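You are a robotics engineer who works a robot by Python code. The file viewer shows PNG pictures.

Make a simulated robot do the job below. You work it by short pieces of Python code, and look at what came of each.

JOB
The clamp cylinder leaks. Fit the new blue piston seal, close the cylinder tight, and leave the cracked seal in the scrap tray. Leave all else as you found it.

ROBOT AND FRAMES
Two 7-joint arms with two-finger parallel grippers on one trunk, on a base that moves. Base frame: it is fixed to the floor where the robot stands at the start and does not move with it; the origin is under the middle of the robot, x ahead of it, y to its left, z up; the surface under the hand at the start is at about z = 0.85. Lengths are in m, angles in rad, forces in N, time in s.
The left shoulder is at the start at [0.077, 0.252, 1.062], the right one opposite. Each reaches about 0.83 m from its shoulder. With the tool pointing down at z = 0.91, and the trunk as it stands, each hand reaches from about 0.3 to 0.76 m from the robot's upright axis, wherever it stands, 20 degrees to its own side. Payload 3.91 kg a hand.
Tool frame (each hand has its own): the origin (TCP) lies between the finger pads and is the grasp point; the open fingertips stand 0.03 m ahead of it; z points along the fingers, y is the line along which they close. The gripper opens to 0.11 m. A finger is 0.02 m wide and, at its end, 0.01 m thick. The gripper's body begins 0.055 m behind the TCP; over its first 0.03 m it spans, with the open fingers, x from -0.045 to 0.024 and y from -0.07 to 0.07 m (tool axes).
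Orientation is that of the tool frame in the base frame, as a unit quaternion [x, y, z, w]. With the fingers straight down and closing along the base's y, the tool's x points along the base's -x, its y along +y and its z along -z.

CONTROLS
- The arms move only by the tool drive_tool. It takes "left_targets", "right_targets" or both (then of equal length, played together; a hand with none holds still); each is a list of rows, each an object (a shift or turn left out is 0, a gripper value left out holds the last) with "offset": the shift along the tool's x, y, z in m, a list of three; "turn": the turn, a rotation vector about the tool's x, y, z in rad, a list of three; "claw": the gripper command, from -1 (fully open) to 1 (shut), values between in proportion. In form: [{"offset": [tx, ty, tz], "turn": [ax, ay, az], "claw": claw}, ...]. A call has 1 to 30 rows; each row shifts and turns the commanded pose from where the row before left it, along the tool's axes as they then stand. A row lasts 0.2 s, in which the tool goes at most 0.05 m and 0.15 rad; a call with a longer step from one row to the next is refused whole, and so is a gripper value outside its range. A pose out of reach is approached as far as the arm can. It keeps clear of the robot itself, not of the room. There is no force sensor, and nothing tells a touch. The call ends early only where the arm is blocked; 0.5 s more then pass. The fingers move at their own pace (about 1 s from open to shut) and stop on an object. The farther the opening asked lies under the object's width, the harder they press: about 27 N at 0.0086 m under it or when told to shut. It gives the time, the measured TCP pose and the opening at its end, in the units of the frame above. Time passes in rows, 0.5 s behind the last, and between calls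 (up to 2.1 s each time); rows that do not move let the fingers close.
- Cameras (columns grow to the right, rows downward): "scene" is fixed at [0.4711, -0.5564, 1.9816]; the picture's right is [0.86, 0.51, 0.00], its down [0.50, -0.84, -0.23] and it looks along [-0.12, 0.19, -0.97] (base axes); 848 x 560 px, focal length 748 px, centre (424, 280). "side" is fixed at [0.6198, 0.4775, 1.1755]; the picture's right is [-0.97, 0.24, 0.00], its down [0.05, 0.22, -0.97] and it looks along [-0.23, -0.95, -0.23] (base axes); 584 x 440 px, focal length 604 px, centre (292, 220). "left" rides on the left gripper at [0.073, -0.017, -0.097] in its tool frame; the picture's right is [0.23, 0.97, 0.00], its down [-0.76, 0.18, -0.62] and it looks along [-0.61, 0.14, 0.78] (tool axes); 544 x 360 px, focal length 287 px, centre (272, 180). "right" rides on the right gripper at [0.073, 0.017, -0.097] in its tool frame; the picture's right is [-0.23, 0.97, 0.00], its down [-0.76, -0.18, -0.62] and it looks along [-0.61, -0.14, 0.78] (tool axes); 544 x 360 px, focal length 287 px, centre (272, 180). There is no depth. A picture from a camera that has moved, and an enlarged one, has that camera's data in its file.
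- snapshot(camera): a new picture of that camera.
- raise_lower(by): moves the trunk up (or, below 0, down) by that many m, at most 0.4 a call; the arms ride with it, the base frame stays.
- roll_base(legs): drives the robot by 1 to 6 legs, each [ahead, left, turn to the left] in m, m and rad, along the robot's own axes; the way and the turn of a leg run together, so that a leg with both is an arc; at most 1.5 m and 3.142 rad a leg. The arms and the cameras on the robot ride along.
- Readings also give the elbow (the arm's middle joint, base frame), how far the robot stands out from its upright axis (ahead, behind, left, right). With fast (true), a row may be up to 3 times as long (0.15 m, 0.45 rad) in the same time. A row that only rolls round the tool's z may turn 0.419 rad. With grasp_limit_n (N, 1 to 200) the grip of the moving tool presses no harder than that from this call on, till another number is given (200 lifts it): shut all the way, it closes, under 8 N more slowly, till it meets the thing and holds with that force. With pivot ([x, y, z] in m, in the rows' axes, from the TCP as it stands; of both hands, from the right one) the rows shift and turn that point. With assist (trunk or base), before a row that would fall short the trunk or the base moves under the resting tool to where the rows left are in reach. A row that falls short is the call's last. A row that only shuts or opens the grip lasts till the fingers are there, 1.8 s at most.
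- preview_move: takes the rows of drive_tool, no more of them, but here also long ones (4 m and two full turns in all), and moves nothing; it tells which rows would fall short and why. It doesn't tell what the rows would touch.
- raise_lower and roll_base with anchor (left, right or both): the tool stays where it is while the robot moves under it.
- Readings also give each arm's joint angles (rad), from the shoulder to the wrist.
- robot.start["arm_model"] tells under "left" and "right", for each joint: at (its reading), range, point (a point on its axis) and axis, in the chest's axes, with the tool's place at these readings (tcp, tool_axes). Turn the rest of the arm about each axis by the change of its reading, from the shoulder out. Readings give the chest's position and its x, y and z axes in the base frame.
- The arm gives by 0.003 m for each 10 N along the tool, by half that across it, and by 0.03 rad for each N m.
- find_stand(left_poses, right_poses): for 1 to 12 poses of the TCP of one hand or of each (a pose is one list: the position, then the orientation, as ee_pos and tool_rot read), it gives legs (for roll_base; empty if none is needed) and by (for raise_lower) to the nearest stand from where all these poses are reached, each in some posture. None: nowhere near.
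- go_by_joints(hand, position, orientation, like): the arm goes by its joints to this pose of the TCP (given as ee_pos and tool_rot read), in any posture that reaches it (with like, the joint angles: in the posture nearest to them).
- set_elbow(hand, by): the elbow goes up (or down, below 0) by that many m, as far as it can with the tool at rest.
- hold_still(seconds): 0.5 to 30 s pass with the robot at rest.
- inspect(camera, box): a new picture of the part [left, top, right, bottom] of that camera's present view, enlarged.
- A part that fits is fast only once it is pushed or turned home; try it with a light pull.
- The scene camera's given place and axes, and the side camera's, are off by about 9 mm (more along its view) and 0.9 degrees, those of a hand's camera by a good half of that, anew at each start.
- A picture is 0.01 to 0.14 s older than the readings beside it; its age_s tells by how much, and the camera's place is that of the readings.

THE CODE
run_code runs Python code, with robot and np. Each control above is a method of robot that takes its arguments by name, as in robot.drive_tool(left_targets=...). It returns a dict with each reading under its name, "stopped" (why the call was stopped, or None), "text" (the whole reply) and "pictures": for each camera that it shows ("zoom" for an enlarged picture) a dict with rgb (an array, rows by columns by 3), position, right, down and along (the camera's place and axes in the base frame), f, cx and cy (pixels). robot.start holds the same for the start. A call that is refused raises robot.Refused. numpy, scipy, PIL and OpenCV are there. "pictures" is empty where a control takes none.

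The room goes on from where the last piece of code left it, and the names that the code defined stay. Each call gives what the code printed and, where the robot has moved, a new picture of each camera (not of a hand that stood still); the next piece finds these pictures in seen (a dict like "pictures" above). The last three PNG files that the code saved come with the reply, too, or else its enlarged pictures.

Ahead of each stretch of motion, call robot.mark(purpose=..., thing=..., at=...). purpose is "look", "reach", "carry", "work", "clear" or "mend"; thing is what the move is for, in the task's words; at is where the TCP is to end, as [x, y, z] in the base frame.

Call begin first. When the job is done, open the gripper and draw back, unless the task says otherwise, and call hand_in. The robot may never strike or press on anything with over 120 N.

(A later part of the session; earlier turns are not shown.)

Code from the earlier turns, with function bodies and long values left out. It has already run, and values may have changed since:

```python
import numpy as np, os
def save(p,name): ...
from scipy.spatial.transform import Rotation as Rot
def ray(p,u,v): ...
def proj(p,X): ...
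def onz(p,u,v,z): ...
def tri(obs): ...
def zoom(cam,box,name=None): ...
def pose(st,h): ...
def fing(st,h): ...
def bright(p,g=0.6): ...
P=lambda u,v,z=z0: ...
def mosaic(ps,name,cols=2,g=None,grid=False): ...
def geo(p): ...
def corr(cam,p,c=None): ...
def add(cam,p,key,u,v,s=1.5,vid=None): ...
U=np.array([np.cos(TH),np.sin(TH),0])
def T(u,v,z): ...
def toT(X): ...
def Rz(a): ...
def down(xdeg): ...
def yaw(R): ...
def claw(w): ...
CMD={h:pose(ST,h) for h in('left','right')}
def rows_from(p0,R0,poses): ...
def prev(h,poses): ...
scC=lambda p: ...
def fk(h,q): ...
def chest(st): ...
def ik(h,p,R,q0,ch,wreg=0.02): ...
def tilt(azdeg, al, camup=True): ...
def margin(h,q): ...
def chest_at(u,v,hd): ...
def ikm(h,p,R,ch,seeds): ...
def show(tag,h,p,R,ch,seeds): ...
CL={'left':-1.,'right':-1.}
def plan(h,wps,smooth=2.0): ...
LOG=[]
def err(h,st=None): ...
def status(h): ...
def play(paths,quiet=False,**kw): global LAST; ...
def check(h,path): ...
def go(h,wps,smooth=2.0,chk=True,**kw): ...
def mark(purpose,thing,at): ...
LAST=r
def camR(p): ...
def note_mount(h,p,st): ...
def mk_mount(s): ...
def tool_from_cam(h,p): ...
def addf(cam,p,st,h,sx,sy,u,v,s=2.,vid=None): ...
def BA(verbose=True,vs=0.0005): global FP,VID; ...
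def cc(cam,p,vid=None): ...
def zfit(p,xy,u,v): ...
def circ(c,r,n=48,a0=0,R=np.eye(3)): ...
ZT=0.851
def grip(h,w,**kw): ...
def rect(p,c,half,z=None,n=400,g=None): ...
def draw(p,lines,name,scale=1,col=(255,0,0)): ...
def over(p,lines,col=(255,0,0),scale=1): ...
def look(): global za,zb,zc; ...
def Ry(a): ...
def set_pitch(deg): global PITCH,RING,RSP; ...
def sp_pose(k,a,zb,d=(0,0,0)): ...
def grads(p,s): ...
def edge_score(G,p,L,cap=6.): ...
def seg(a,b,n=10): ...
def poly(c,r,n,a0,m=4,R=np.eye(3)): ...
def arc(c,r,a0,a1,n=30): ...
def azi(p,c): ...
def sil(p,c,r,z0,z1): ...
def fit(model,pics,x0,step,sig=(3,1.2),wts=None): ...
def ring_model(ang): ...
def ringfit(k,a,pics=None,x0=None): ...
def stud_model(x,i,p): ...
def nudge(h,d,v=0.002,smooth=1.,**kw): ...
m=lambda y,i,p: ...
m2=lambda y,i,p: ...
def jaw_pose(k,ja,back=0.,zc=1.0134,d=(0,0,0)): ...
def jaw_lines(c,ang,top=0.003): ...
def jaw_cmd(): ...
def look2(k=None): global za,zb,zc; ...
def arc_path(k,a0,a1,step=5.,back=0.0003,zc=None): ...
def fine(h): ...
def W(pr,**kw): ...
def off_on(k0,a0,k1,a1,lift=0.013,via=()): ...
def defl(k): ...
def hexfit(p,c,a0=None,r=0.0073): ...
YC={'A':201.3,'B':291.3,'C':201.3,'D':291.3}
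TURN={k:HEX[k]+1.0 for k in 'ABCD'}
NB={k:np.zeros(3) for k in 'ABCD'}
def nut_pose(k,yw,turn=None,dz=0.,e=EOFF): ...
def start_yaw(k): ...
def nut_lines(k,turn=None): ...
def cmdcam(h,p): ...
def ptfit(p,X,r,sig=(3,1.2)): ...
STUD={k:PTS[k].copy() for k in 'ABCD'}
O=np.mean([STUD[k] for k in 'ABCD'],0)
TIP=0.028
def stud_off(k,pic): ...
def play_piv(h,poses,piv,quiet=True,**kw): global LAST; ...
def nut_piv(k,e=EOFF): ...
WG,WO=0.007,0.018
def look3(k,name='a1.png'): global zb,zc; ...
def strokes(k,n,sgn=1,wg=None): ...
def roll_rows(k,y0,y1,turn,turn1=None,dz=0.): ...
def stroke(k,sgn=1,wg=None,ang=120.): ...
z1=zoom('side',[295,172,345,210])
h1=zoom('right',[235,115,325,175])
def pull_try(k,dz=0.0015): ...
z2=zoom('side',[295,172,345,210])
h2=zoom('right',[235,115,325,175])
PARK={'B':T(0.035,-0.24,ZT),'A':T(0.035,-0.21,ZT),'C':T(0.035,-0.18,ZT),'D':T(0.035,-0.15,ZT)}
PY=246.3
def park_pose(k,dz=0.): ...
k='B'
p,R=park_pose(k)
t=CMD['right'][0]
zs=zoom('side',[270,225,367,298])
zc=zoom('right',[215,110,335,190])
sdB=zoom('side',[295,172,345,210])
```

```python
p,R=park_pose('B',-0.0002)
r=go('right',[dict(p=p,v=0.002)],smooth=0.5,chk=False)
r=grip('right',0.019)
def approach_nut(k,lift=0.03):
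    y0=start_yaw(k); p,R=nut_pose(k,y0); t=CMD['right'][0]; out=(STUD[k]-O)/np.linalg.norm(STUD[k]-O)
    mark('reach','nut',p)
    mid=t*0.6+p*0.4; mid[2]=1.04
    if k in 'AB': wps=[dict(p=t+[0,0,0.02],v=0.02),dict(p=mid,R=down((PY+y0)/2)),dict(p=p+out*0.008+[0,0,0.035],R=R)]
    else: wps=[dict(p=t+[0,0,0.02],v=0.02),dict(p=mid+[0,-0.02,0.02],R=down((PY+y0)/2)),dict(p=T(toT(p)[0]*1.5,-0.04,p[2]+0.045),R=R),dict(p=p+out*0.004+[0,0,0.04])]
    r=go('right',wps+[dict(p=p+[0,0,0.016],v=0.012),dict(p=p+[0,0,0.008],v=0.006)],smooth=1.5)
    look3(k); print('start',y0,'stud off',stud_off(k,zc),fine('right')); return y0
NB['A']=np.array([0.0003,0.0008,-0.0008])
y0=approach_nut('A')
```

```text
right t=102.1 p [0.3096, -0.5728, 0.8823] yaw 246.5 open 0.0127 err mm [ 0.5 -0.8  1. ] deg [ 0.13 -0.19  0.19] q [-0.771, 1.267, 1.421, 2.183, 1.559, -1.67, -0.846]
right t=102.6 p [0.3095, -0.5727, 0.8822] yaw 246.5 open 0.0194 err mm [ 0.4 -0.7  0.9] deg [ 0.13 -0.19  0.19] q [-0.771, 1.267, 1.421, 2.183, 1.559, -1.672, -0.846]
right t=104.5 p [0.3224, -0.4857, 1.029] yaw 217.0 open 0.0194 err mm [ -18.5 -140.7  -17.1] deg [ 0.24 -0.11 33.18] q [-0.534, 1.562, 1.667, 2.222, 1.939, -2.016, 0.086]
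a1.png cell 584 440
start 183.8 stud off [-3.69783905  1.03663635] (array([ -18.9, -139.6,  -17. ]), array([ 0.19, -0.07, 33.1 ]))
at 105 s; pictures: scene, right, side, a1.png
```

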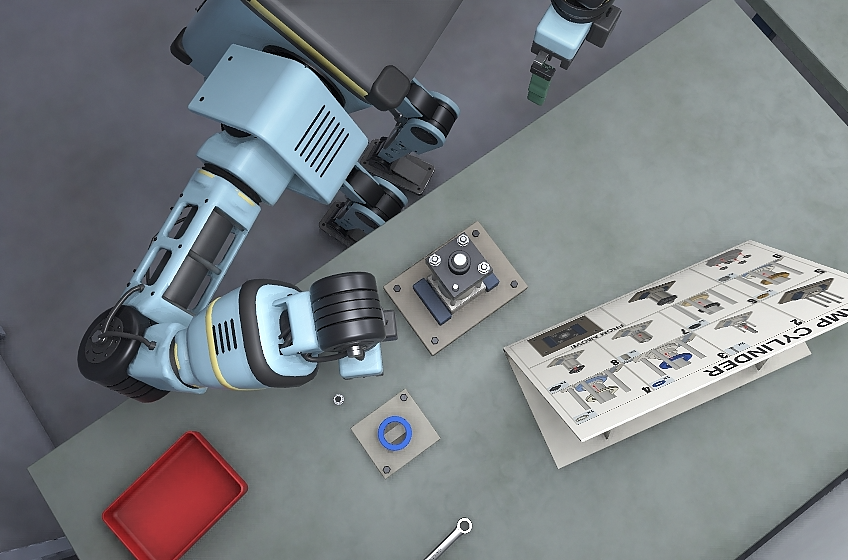

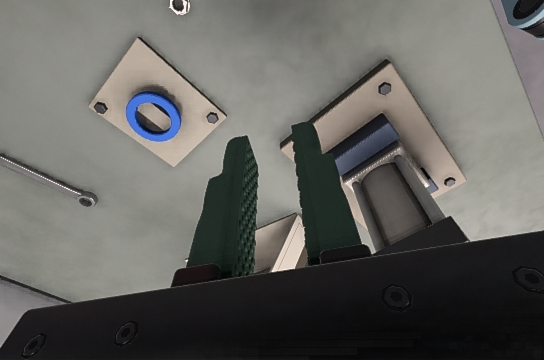

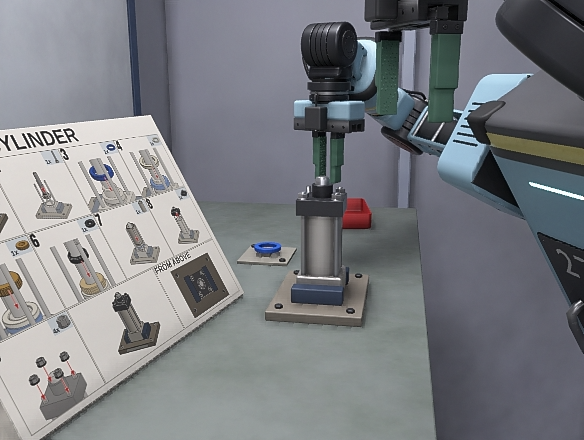

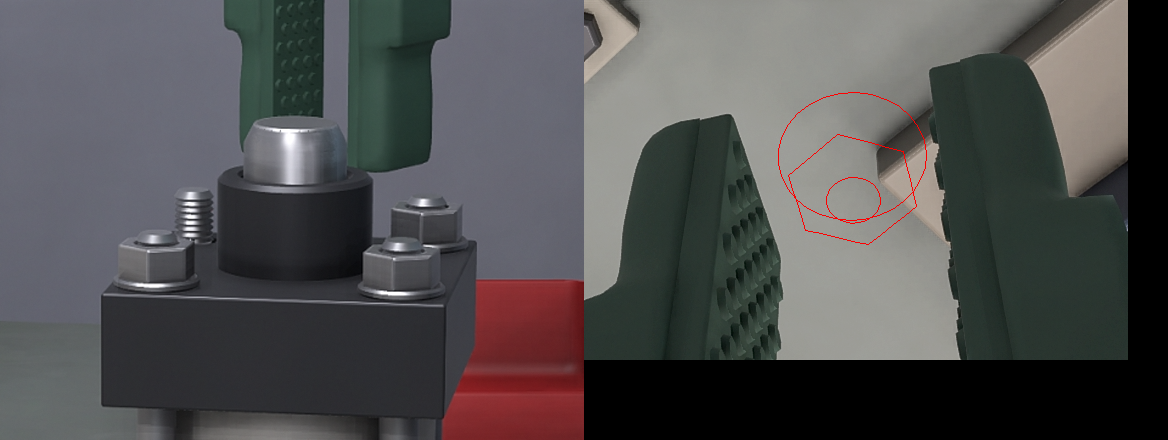

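```python
print(LAST['text'])
```

```text
time_s: 104.5
left_ee_pos: [0.3657, -0.0763, 1.1617]
left_tool_rot: [0.0, 1.0, 0.0, -0.001]
left_opening: 0.1101
left_joint angles: [2.552, 0.098, -1.117, 1.602, -1.093, 2.007, -1.431]
left_elbow: [0.3789, 0.1959, 1.2096]
right_ee_pos: [0.3224, -0.4857, 1.029]
right_tool_rot: [-0.317, 0.948, 0.002, 0.001]
right_opening: 0.0194
right_joint angles: [-0.534, 1.562, 1.667, 2.222, 1.939, -2.016, 0.086]
right_elbow: [0.1003, -0.6426, 1.0768]
right hand out of reach, approached as far as the arm can: row 6 (row 6: joint 6 at its end (1 is at the shoulder); short by 0.011 m and 0.035 rad)
right joints allow a turn about the tool's z of: [2.793, -2.967]
trunk travel left (down, up): [-0.325, 0.189]
robot x, y, heading: [-0.0032, -0.0619, 0.001]
stands out: [0.45, 0.312, 0.323, 0.652]
chest position: [0.0597, -0.0593, 1.0728]
chest axes: [[0.8456, 0.0, -0.5338], [0.0001, 1.0, 0.0001], [0.5338, -0.0001, 0.8456]]
at 105 s; pictures: none, as the robot has not moved
```

```python
CMD['right']=pose(LAST,'right')
_play0=play
def short(r): return [l for l in r['text'].split('\n') if 'out of reach' in l or 'short by' in l or 'blocked' in l]
def play(paths,quiet=False,**kw):
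    global LAST
    n=max(len(v) for v in paths.values())
    paths={h:list(v)+[v[-1]]*(n-len(v)) for h,v in paths.items()}
    for i in range(0,n,30):
        args={h+'_targets':rows_from(*CMD[h],v[i:i+30]) for h,v in paths.items()}
        r=robot.drive_tool(**args,**kw); LAST=r
        for h,v in paths.items():
            q=v[i:i+30][-1]; CMD[h]=(q[0],q[1])
            cs=[x[2] for x in v[i:i+30] if len(x)>2 and x[2] is not None]
            if cs: CL[h]=cs[-1]
        LOG.append({k:v for k,v in r.items() if k!='pictures'})
        if r['stopped'] or short(r):
            print('STOPPED',r['stopped']); print(r['text'])
            for h in paths: CMD[h]=pose(r,h); CL[h]=CL[h]
            raise RuntimeError('stopped')
    if not quiet:
        for h in paths: status(h)
    return r
def play_piv(h,poses,piv,quiet=True,**kw):
    global LAST
    piv=np.array(piv,float)
    for i in range(0,len(poses),30):
        ch=poses[i:i+30]; p0,R0=CMD[h]
        rows=rows_from(p0+R0@piv,R0,[(q[0]+q[1]@piv,q[1])+tuple(q[2:]) for q in ch])
        for row in rows:
            row['offset']=[0. if abs(x)<1e-9 else x for x in row['offset']]; row['turn']=[0. if abs(x)<1e-9 else x for x in row['turn']]
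        r=robot.drive_tool(**{h+'_targets':rows},pivot=[float(x) for x in piv],**kw); LAST=r
        CMD[h]=ch[-1][:2]; cs=[x[2] for x in ch if len(x)>2 and x[2] is not None]
        if cs: CL[h]=cs[-1]
        LOG.append({k:v for k,v in r.items() if k!='pictures'})
        if r['stopped'] or short(r):
            print('STOPPED',r['stopped']); print(r['text']); CMD[h]=pose(r,h); raise RuntimeError('stopped')
    if not quiet: status(h)
    return r
def joint_path(h,q1,n=8):
    q0=np.array(LAST[h+'_joint angles']); c=chest(LAST)
    for s in np.linspace(0,1,n+1):
        a,b,_=fk(h,q0+(q1-q0)*s); R=c[1]@b; print(np.round(c[0]+c[1]@a,3),'lean %.1f yaw %.0f'%(np.degrees(np.arccos(-R[2,2])),yaw(R)))
pt=np.array([0.332,-0.385,1.085]); Rt=down(190)
q,e,er,el=ik('right',pt,Rt,np.array([0.45,2.1,0.6,2.2,2.25,-1.6,0.5]),chest(LAST)); print(np.round(q,2),e,el)
joint_path('right',q)
```

```text
[ 0.53  2.08  0.57  2.21  2.28 -1.63  0.65] 2.7810046319373442e-08 [ 0.10820311 -0.5941561   1.23710237]
code57:43: RuntimeWarning: invalid value encountered in arccos
  a,b,_=fk(h,q0+(q1-q0)*s); R=c[1]@b; print(np.round(c[0]+c[1]@a,3),'lean %.1f yaw %.0f'%(np.degrees(np.arccos(-R[2,2])),yaw(R)))
[ 0.322 -0.484  1.029] lean nan yaw 217
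[ 0.332 -0.46   1.034] lean 1.6 yaw 217
[ 0.338 -0.439  1.04 ] lean 2.4 yaw 216
[ 0.342 -0.42   1.047] lean 2.5 yaw 214
[ 0.343 -0.405  1.055] lean 2.3 yaw 212
[ 0.342 -0.394  1.062] lean 1.8 yaw 208
[ 0.34  -0.387  1.069] lean 1.2 yaw 203
[ 0.336 -0.384  1.077] lean 0.6 yaw 197
[ 0.332 -0.385  1.085] lean nan yaw 190
at 105 s; pictures: none, as the robot has not moved
```

```python
def goj(h,p,R,like):
    global LAST
    r=robot.go_by_joints(hand=h,position=[float(x) for x in p],orientation=[float(x) for x in Rot.from_matrix(R).as_quat()],like=[float(x) for x in like]); LAST=r
    CMD[h]=(np.array(p,float),R); status(h)
    if r['stopped'] or short(r): print(r['text']); CMD[h]=pose(r,h); raise RuntimeError('stopped')
    return r
k='A'; y0=start_yaw(k); p,R=nut_pose(k,y0)
mark('reach','nut',p)
r=goj('right',pt,Rt,q)
r=go('right',[dict(p=p+[-0.003,-0.004,0.03],R=R,v=0.025),dict(p=p+[0,0,0.016],v=0.012),dict(p=p+[0,0,0.008],v=0.006)],smooth=1.5)
look3(k); print('start',y0,'stud off',stud_off(k,zc),fine('right'))
```

```text
right t=107.5 p [0.3317, -0.3846, 1.085] yaw 190.1 open 0.0194 err mm [-0.3  0.4  0. ] deg [-0.01  0.11  0.1 ] q [0.538, 2.089, 0.555, 2.213, 2.293, -1.623, 0.642]
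right t=108.9 p [0.3421, -0.3452, 1.0463] yaw 183.9 open 0.0194 err mm [ 1.2 -0.2  0.2] deg [0.11 0.   0.1 ] q [0.421, 2.21, 0.564, 2.293, 2.283, -1.405, 0.829]
a1.png cell 584 440
start 183.8 stud off [-0.8454755 -1.1559038] (array([ 0.7, -0. ,  1. ]), array([ 0.19, -0.05,  0.02]))
at 109 s; pictures: scene, right, side, a1.png
```

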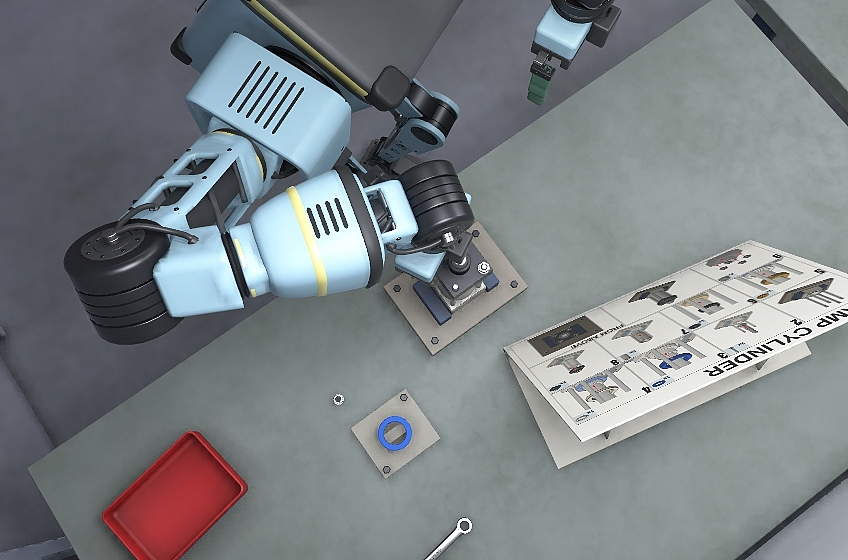

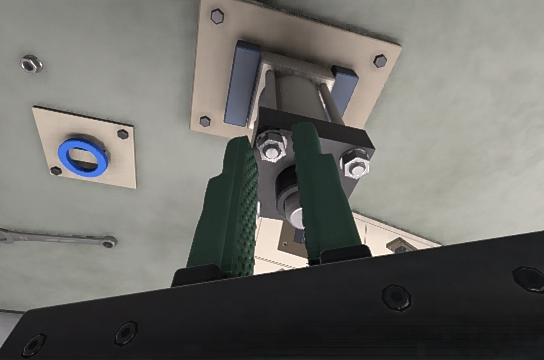

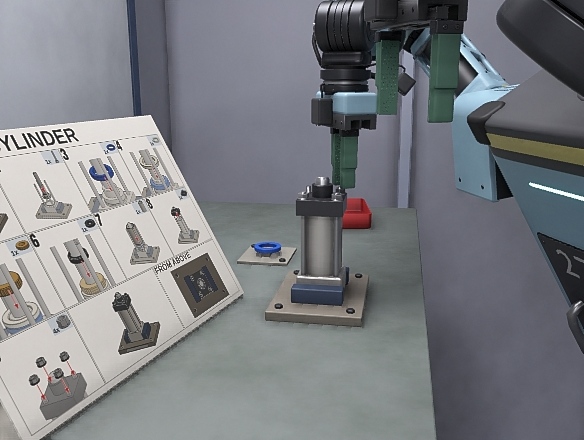

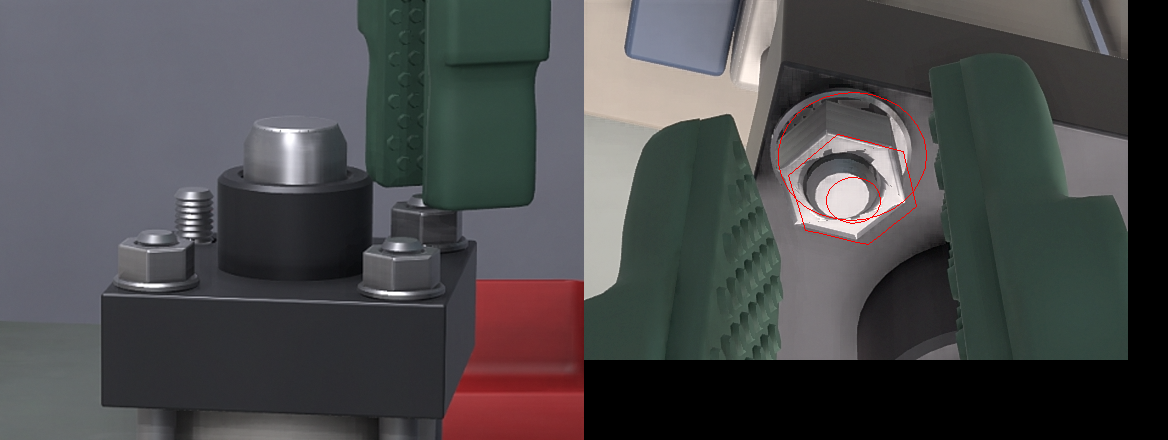

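```python
def undo(k,y0,n=12):
    p,R=nut_pose(k,y0); mark('work','nut',p)
    r=go('right',[dict(p=p+[0,0,0.006],R=R,v=0.004),dict(p=p,v=0.004)],smooth=1.,chk=False,quiet=True)
    y1=YC[k]+60; t1=TURN[k]+y1-y0
    rows=[(p,R,claw(WG))]+roll_rows(k,y0,y1,TURN[k],t1); TURN[k]=t1
    r=play_piv('right',rows,nut_piv(k),quiet=False)
    assert 0.0115<r['right_opening']<0.0138
    strokes(k,n)
def try_free(k):
    z1=zoom('side',[295,172,355,217]); h1=zoom('right',[235,115,325,175])
    r=pull_try(k)
    z2=zoom('side',[295,172,355,217]); h2=zoom('right',[235,115,325,175])
    mosaic([z1,z2,h1,h2],'a1.png',g=0.8)
NB['A']=np.array([-0.0003,-0.0007,-0.0011])
undo('A',y0); try_free('A')
```

```text
right t=111.8 p [0.3449, -0.3519, 1.0393] yaw 261.4 open 0.012 err mm [ 0.4 -0.8  1.2] deg [0.1  0.24 0.1 ] q [0.244, 2.073, 0.764, 2.295, 2.185, -1.531, -0.438]
A turn 345 t=119.4 open 0.012 [-0.7  0.4  1. ] [ 0.31 -0.19  0.26]
A turn 585 t=127.1 open 0.012 [ 0.9 -0.4 -0.4] [-0.32  0.02 -0.06]
A turn 825 t=134.8 open 0.012 [ 1.2  0.1 -0.2] [0.25 0.06 0.35]
A turn 1065 t=142.3 open 0.012 [1.1 1.  0.4] [0.25 0.06 0.03]
A turn 1305 t=150.2 open 0.012 [-0.6  0.2 -0.4] [ 0.24 -0.1   0.26]
A turn 1545 t=158.2 open 0.012 [ 0.7  0.1 -0.1] [ 0.16 -0.01  0.03]
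right t=158.8 p [0.3438, -0.3516, 1.0449] yaw 261.1 open 0.012 err mm [-0.7 -0.5  0.3] deg [ 0.16 -0.01 -0.22] q [0.216, 2.058, 0.822, 2.285, 2.189, -1.566, -0.422]
a1.png cell 584 440
at 159 s; pictures: scene, right, side, a1.png
```

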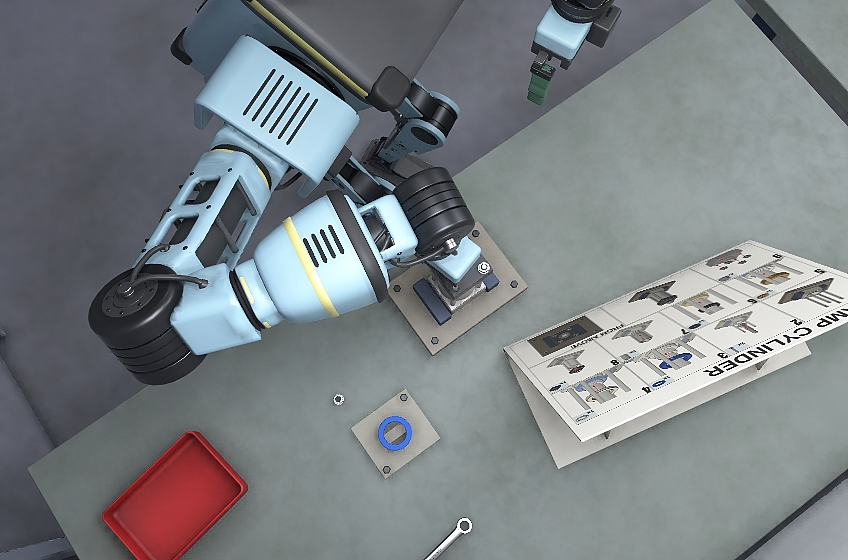

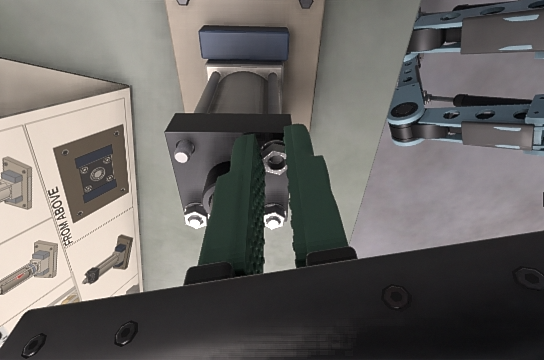

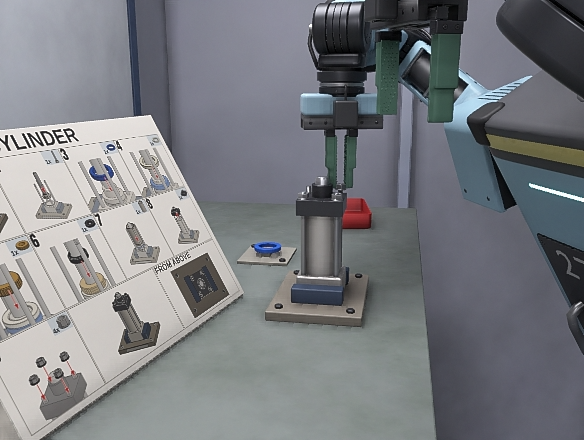

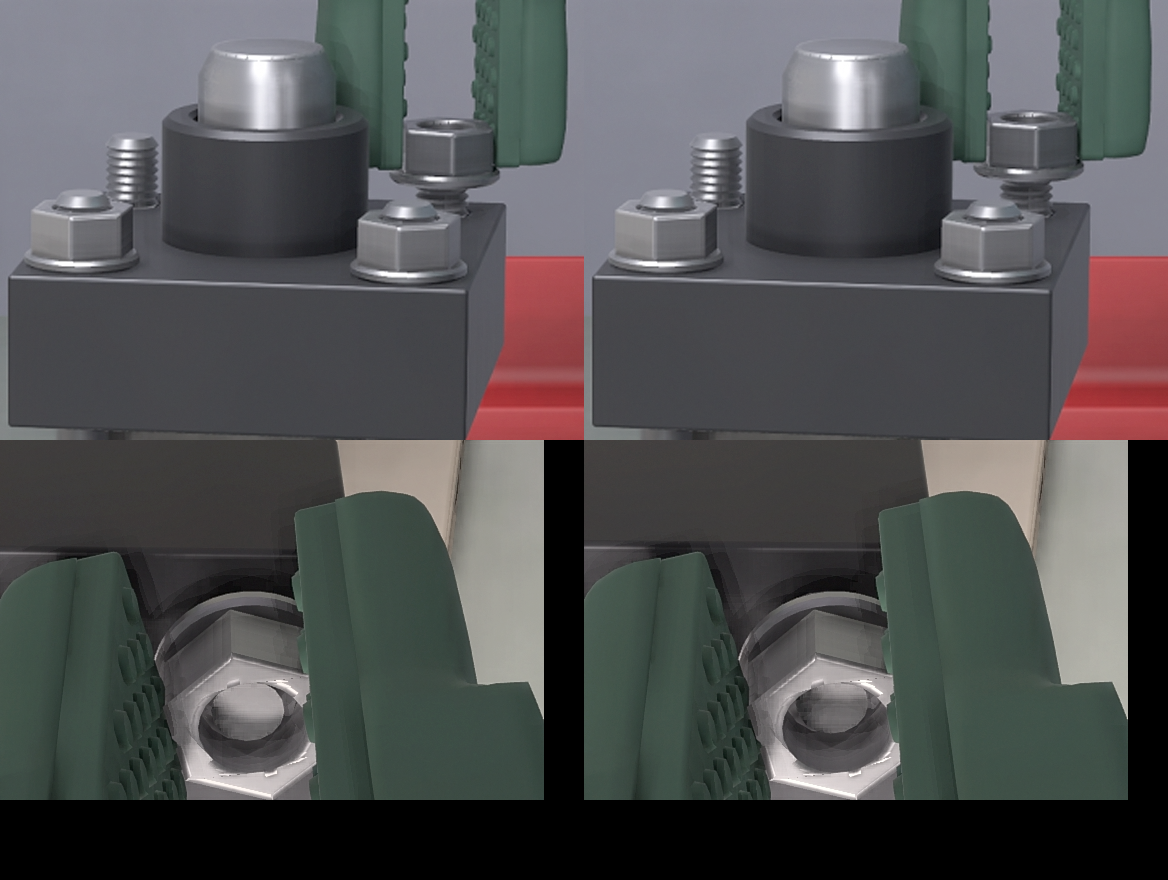

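```python
PARK.update({'A':T(0.17,-0.118,ZT),'C':T(0.135,-0.118,ZT),'D':T(0.10,-0.118,ZT)})
def park_nut(k,via):
    p,R=park_pose(k,-0.0005); t,R0=CMD['right']
    mark('carry','nut',p)
    r=go('right',[dict(p=t+[0,0,0.010],v=0.005)]+via+[dict(p=p+[-0.01,0,0.10],R=R),dict(p=p+[0,0,0.022]),dict(p=p+[0,0,0.005],v=0.012),dict(p=p,v=0.003)],smooth=1.5)
    zc=zoom('right',[215,110,335,190],'a2')
    mark('clear','nut',p+[0,0,0.02]); r=grip('right',0.019)
t=CMD['right'][0]
park_nut('A',[dict(p=t+[0,-0.03,0.025],v=0.025),dict(p=T(0.07,-0.11,1.05))])
def approach_nut(k,via):
    y0=start_yaw(k); p,R=nut_pose(k,y0); t=CMD['right'][0]; out=(STUD[k]-O)/np.linalg.norm(STUD[k]-O)
    mark('reach','nut',p)
    r=go('right',[dict(p=t+[0,0,0.02],v=0.02)]+via(p,R,y0)+[dict(p=p+out*0.004+[0,0,0.035],R=R),dict(p=p+[0,0,0.016],v=0.012),dict(p=p+[0,0,0.008],v=0.006)],smooth=1.5)
    look3(k); print('start',y0,'stud off',stud_off(k,zc),fine('right')); return y0
NB['C']=np.array([-0.0003,-0.0005,-0.0011])
y0=approach_nut('C',lambda p,R,y0:[dict(p=T(0.11,-0.07,1.04),R=down((PY+y0)/2))])
```

```text
right t=161.9 p [0.4815, -0.5155, 0.8822] yaw 246.3 open 0.012 err mm [-0.4 -0.4  1.2] deg [-0.16  0.03  0.03] q [-0.215, 1.979, 0.59, 1.766, 1.817, -1.297, -0.735]
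right t=162.5 p [0.4819, -0.5143, 0.881] yaw 246.3 open 0.0194 err mm [-0.   0.8  0. ] deg [-0.16  0.03  0.03] q [-0.216, 1.979, 0.59, 1.766, 1.815, -1.295, -0.735]
right t=165.6 p [0.4116, -0.3233, 1.0448] yaw 181.3 open 0.0194 err mm [-0.2 -0.8 -1. ] deg [ 0.23  0.   -0.04] q [0.136, 2.321, 0.726, 2.079, 2.239, -1.381, 0.848]
a1.png cell 584 440
start 181.3 stud off [0.62347279 0.2211896 ] (array([-0.3, -1.2, -0.9]), array([ 0.2 ,  0.02, -0.08]))
at 166 s; pictures: scene, right, side, a2.png, a1.png
```

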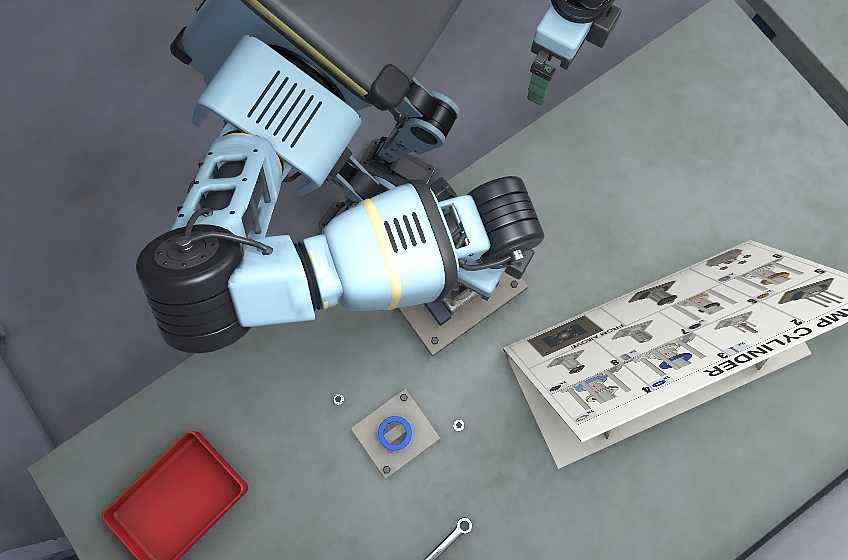

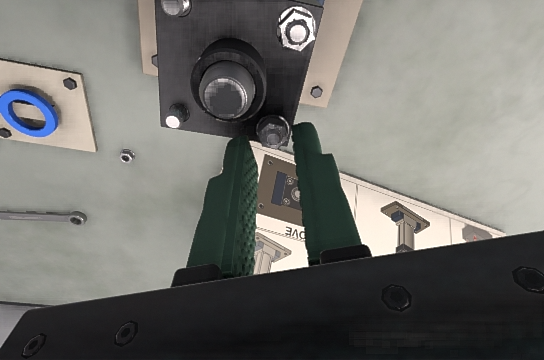

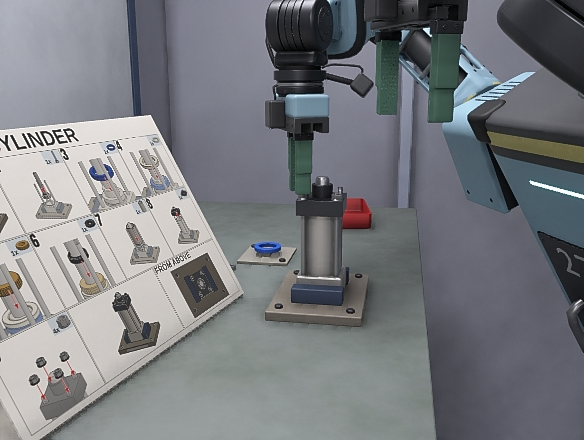

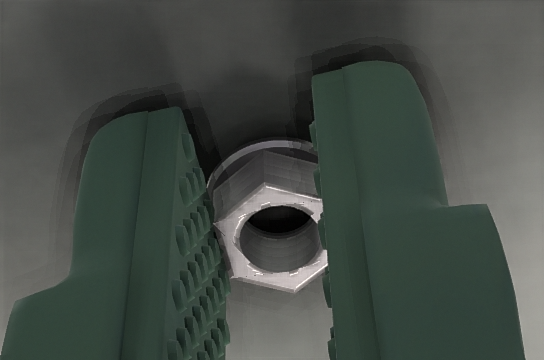

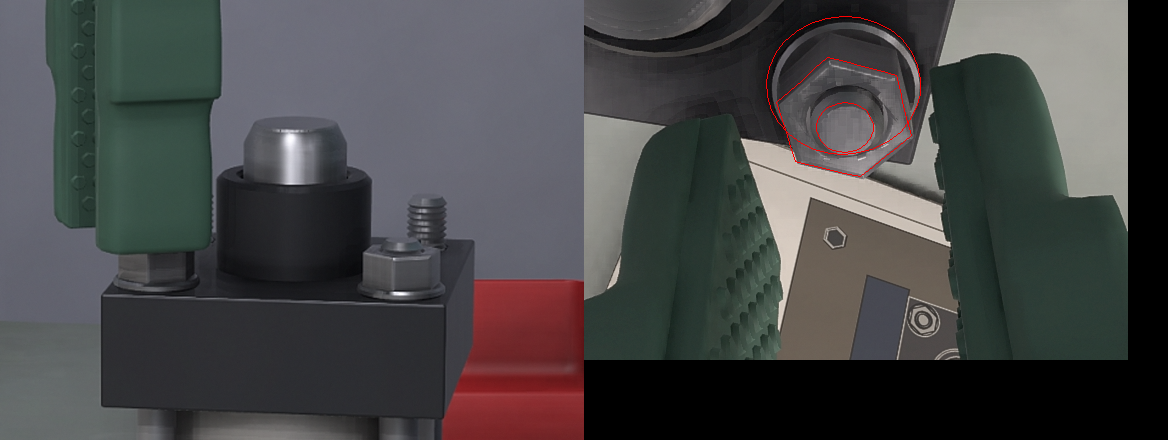

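```python
NB['C']=np.array([0.0002,0.0001,-0.0006])
undo('C',y0); try_free('C')
```

```text
right t=168.3 p [0.4068, -0.3171, 1.0388] yaw 261.6 open 0.0124 err mm [-1.3 -0.   0.2] deg [0.   0.   0.35] q [-0.042, 2.231, 0.96, 2.101, 2.142, -1.494, -0.435]
C turn 345 t=175.9 open 0.0124 [-0.3 -0.1 -0.1] [ 0.31 -0.19 -0.06]
C turn 585 t=183.5 open 0.0124 [-0.5 -0.6 -1.1] [-0.32  0.02  0.26]
C turn 825 t=190.9 open 0.0124 [ 0.7 -0.4 -0.9] [ 0.15 -0.17  0.1 ]
C turn 1065 t=198.4 open 0.0124 [ 0.2 -1.2  0.1] [0.   0.   0.03]
C turn 1305 t=206.1 open 0.0124 [-0.4 -0.2 -1.3] [ 0.    0.   -0.06]
C turn 1545 t=213.7 open 0.0124 [-0.6  0.2 -0.4] [0.09 0.07 0.1 ]
right t=214.2 p [0.4085, -0.317, 1.0449] yaw 261.4 open 0.0124 err mm [ 0.4  0.1 -0.2] deg [0.17 0.15 0.1 ] q [-0.108, 2.203, 1.058, 2.093, 2.126, -1.552, -0.407]
a1.png cell 584 440
at 214 s; pictures: scene, right, side, a1.png
```

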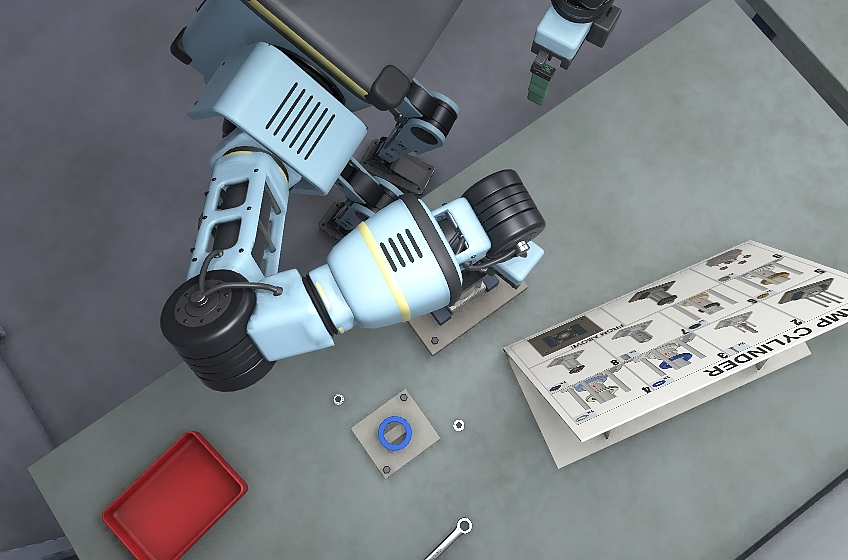

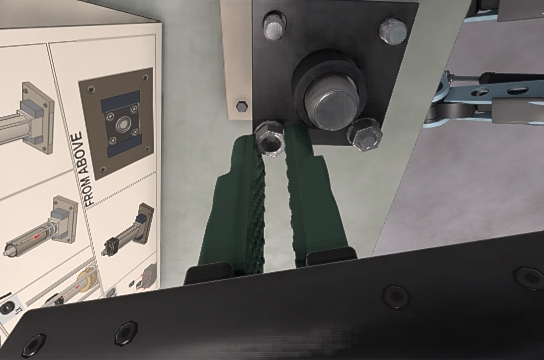

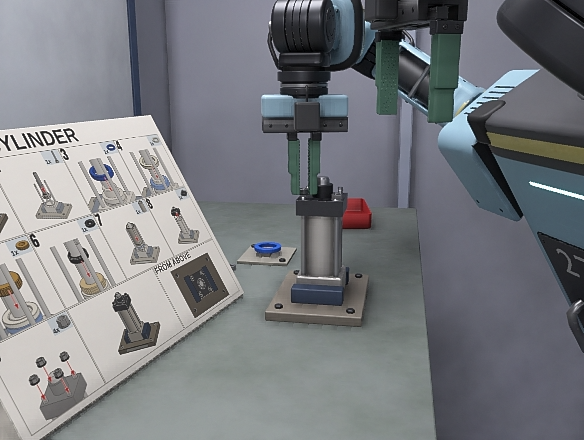

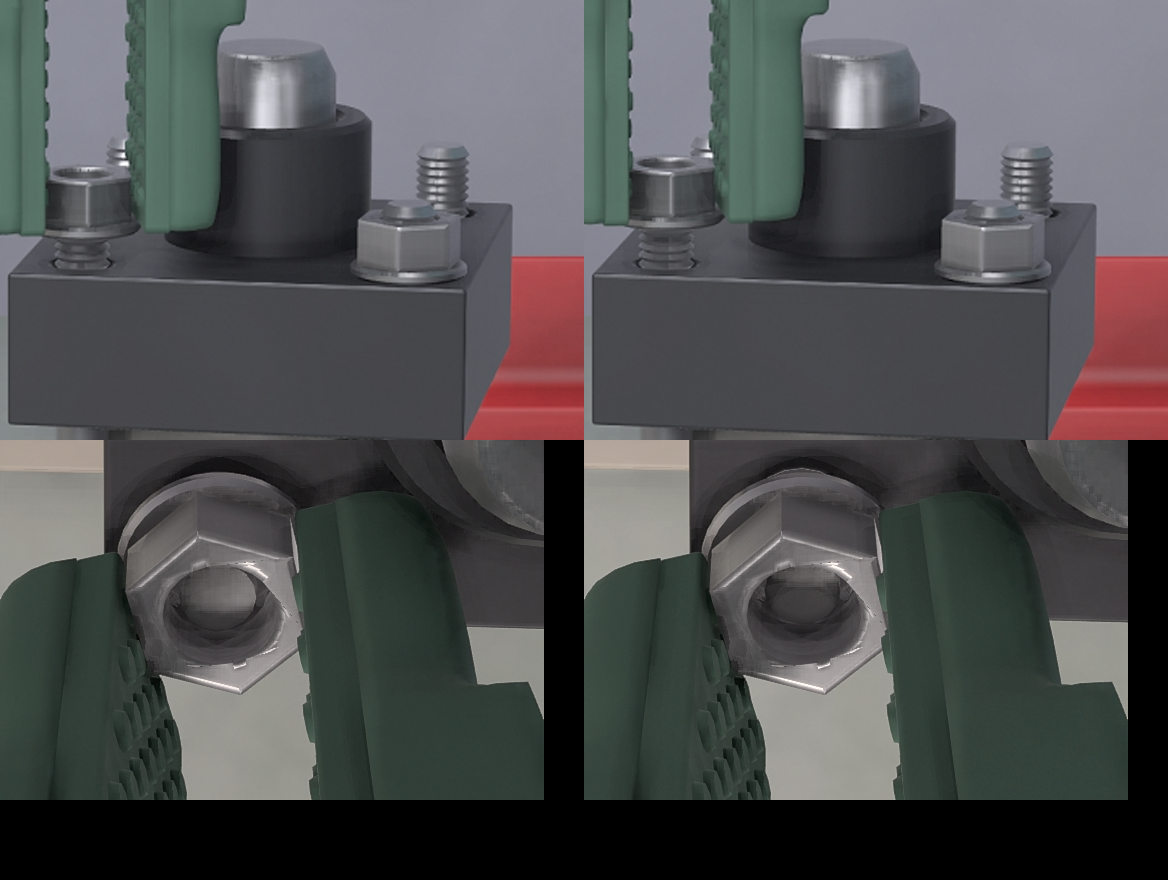

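```python
t=CMD['right'][0]
park_nut('C',[dict(p=t+U*0.03+[0,0,0.02],v=0.025),dict(p=T(0.11,-0.07,1.04))])
NB['D']=np.array([0.0,0.0,-0.0006])
y0=approach_nut('D',lambda p,R,y0:[dict(p=T(0.10,-0.08,1.04)),dict(p=T(0.03,-0.01,1.085),R=R)])
```

```text
right t=217.5 p [0.4552, -0.4927, 0.8832] yaw 246.2 open 0.0124 err mm [ 1.3 -0.9  2.2] deg [-0.19 -0.13 -0.13] q [-0.321, 1.859, 0.794, 1.915, 1.702, -1.407, -0.606]
right t=218.1 p [0.4539, -0.493, 0.8803] yaw 246.2 open 0.0196 err mm [-0.  -1.2 -0.7] deg [-0.35 -0.09 -0.13] q [-0.323, 1.859, 0.791, 1.915, 1.7, -1.401, -0.606]
right t=220.9 p [0.3678, -0.298, 1.0458] yaw 240.4 open 0.0196 err mm [ 0.8  0.7 -0.5] deg [-0.37  0.18  0.11] q [-0.026, 2.211, 1.047, 2.224, 2.187, -1.513, 0.065]
a1.png cell 584 440
start 240.3 stud off [ 0.6194574  -0.16761841] (array([ 0. ,  1. , -0.5]), array([-0.35,  0.16,  0.07]))
at 221 s; pictures: scene, right, side, a2.png, a1.png
```

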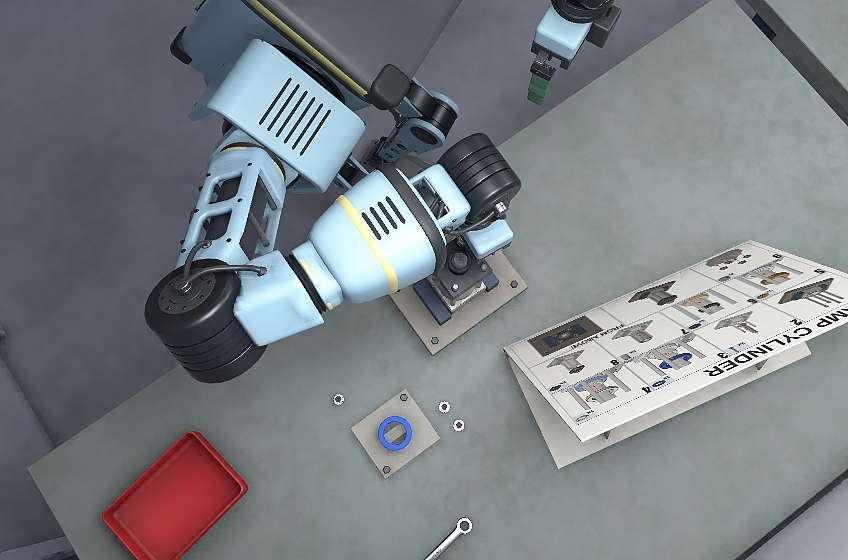

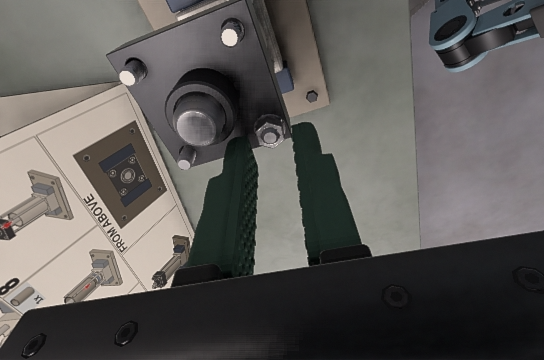

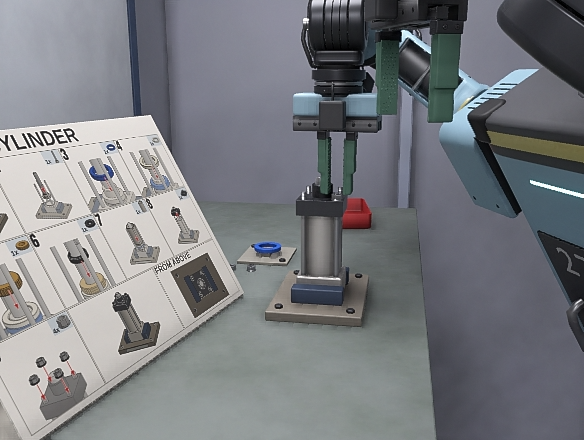

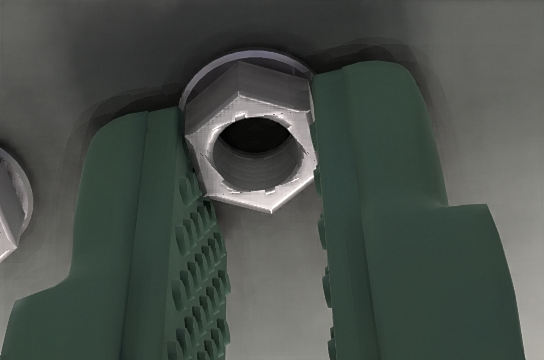

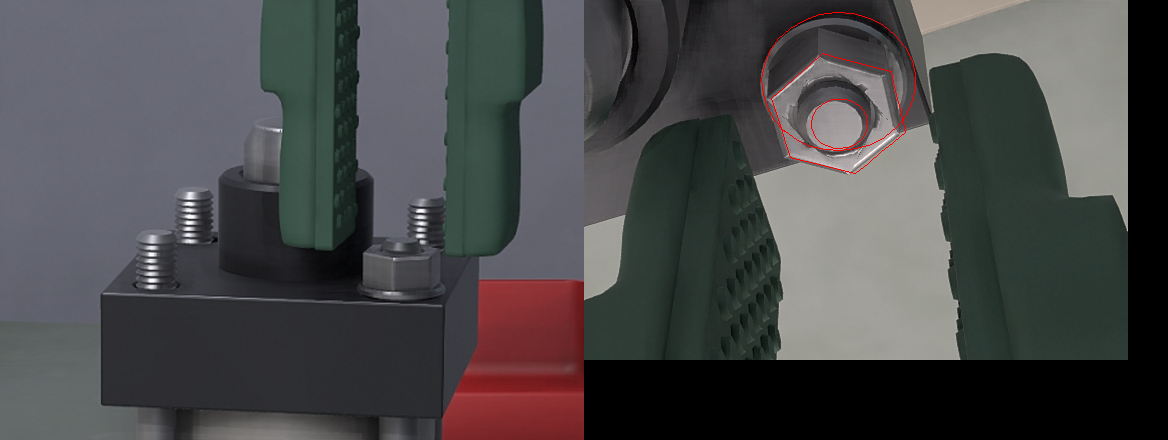

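```python
NB['D']=np.array([0.0002,0.0004,-0.0006])
undo('D',y0,11); try_free('D')
```

```text
right t=223.9 p [0.3601, -0.3028, 1.0383] yaw 351.4 open 0.0125 err mm [ 0.3 -0.9 -0.4] deg [-0.09  0.35  0.1 ] q [-0.248, 2.131, 1.311, 2.253, 2.126, -1.637, -1.784]
D turn 375 t=231.3 open 0.0125 [-1.6 -0.3 -0.9] [0.01 0.11 0.1 ]
D turn 615 t=239.1 open 0.0125 [ 0.3 -1.2  1.1] [-0.23  0.02 -0.02]
D turn 855 t=246.9 open 0.0125 [ 0.8 -0.3 -1.3] [0.12 0.11 0.1 ]
D turn 1095 t=254.2 open 0.0125 [-0.9 -0.5 -0.4] [ 0.01  0.11 -0.02]
D turn 1335 t=262.5 open 0.0125 [ 0.3 -0.  -0.5] [-0.33  0.25 -0.02]
D turn 1455 t=266.5 open 0.0125 [ 0.6 -0.3 -0.7] [-0.12 -0.11 -0.02]
right t=266.9 p [0.3596, -0.3023, 1.043] yaw 351.4 open 0.0125 err mm [-0.2 -0.4 -1.8] deg [-0.01 -0.11  0.1 ] q [-0.278, 2.124, 1.356, 2.251, 2.121, -1.658, -1.773]
a1.png cell 584 440
at 267 s; pictures: scene, right, side, a1.png
```

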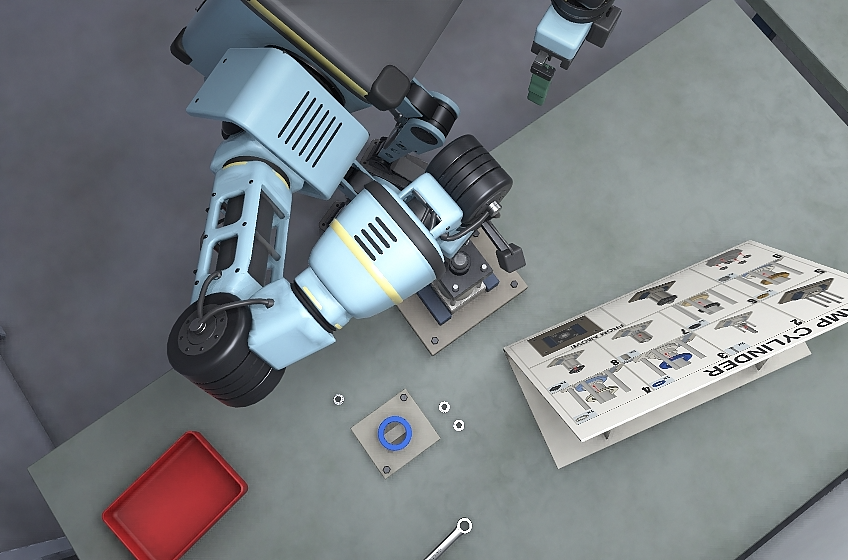

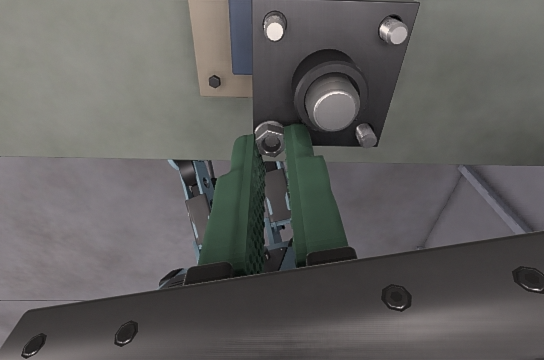

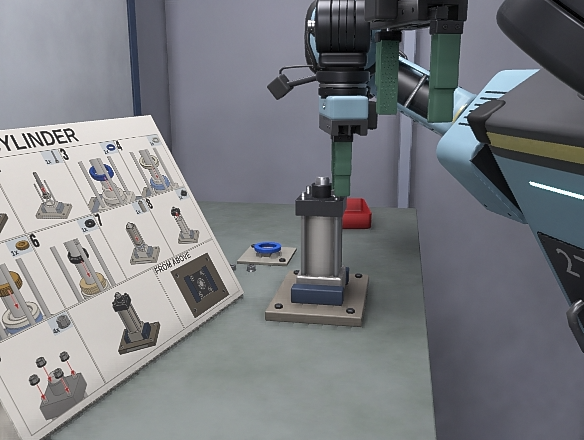

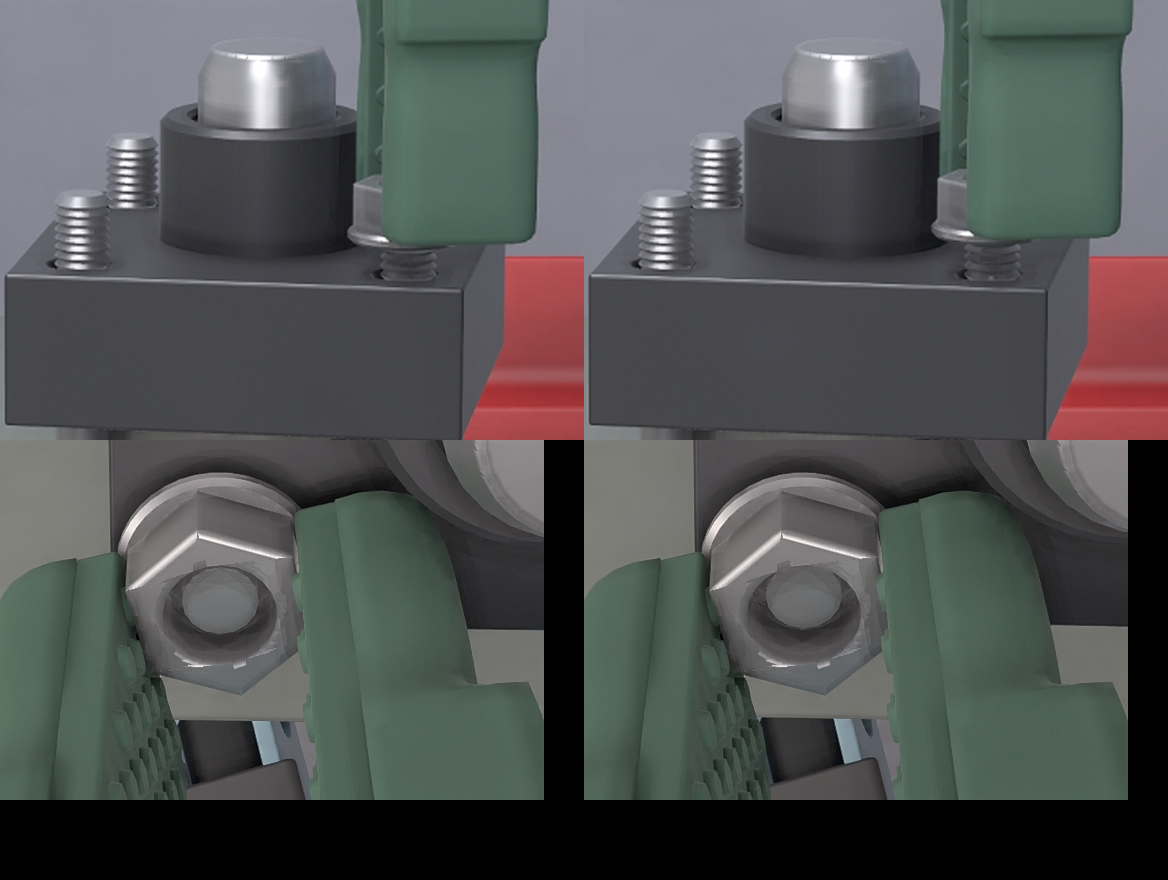

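```python
mark('carry','nut',park_pose('D')[0])
r=nudge('right',[0,0,0.004],v=0.003,smooth=0.5)
z2=zoom('side',[295,172,355,217]); h2=zoom('right',[235,115,325,175]); mosaic([z2,h2],'a1.png',g=0.8)
```

```text
right t=267.7 p [0.3595, -0.3033, 1.0481] yaw 351.3 open 0.0125 err mm [-0.3 -1.4 -0.7] deg [-0.12 -0.11 -0.02] q [-0.271, 2.128, 1.36, 2.244, 2.129, -1.665, -1.775]
a1.png cell 584 440
at 268 s; pictures: scene, right, side, a1.png
```

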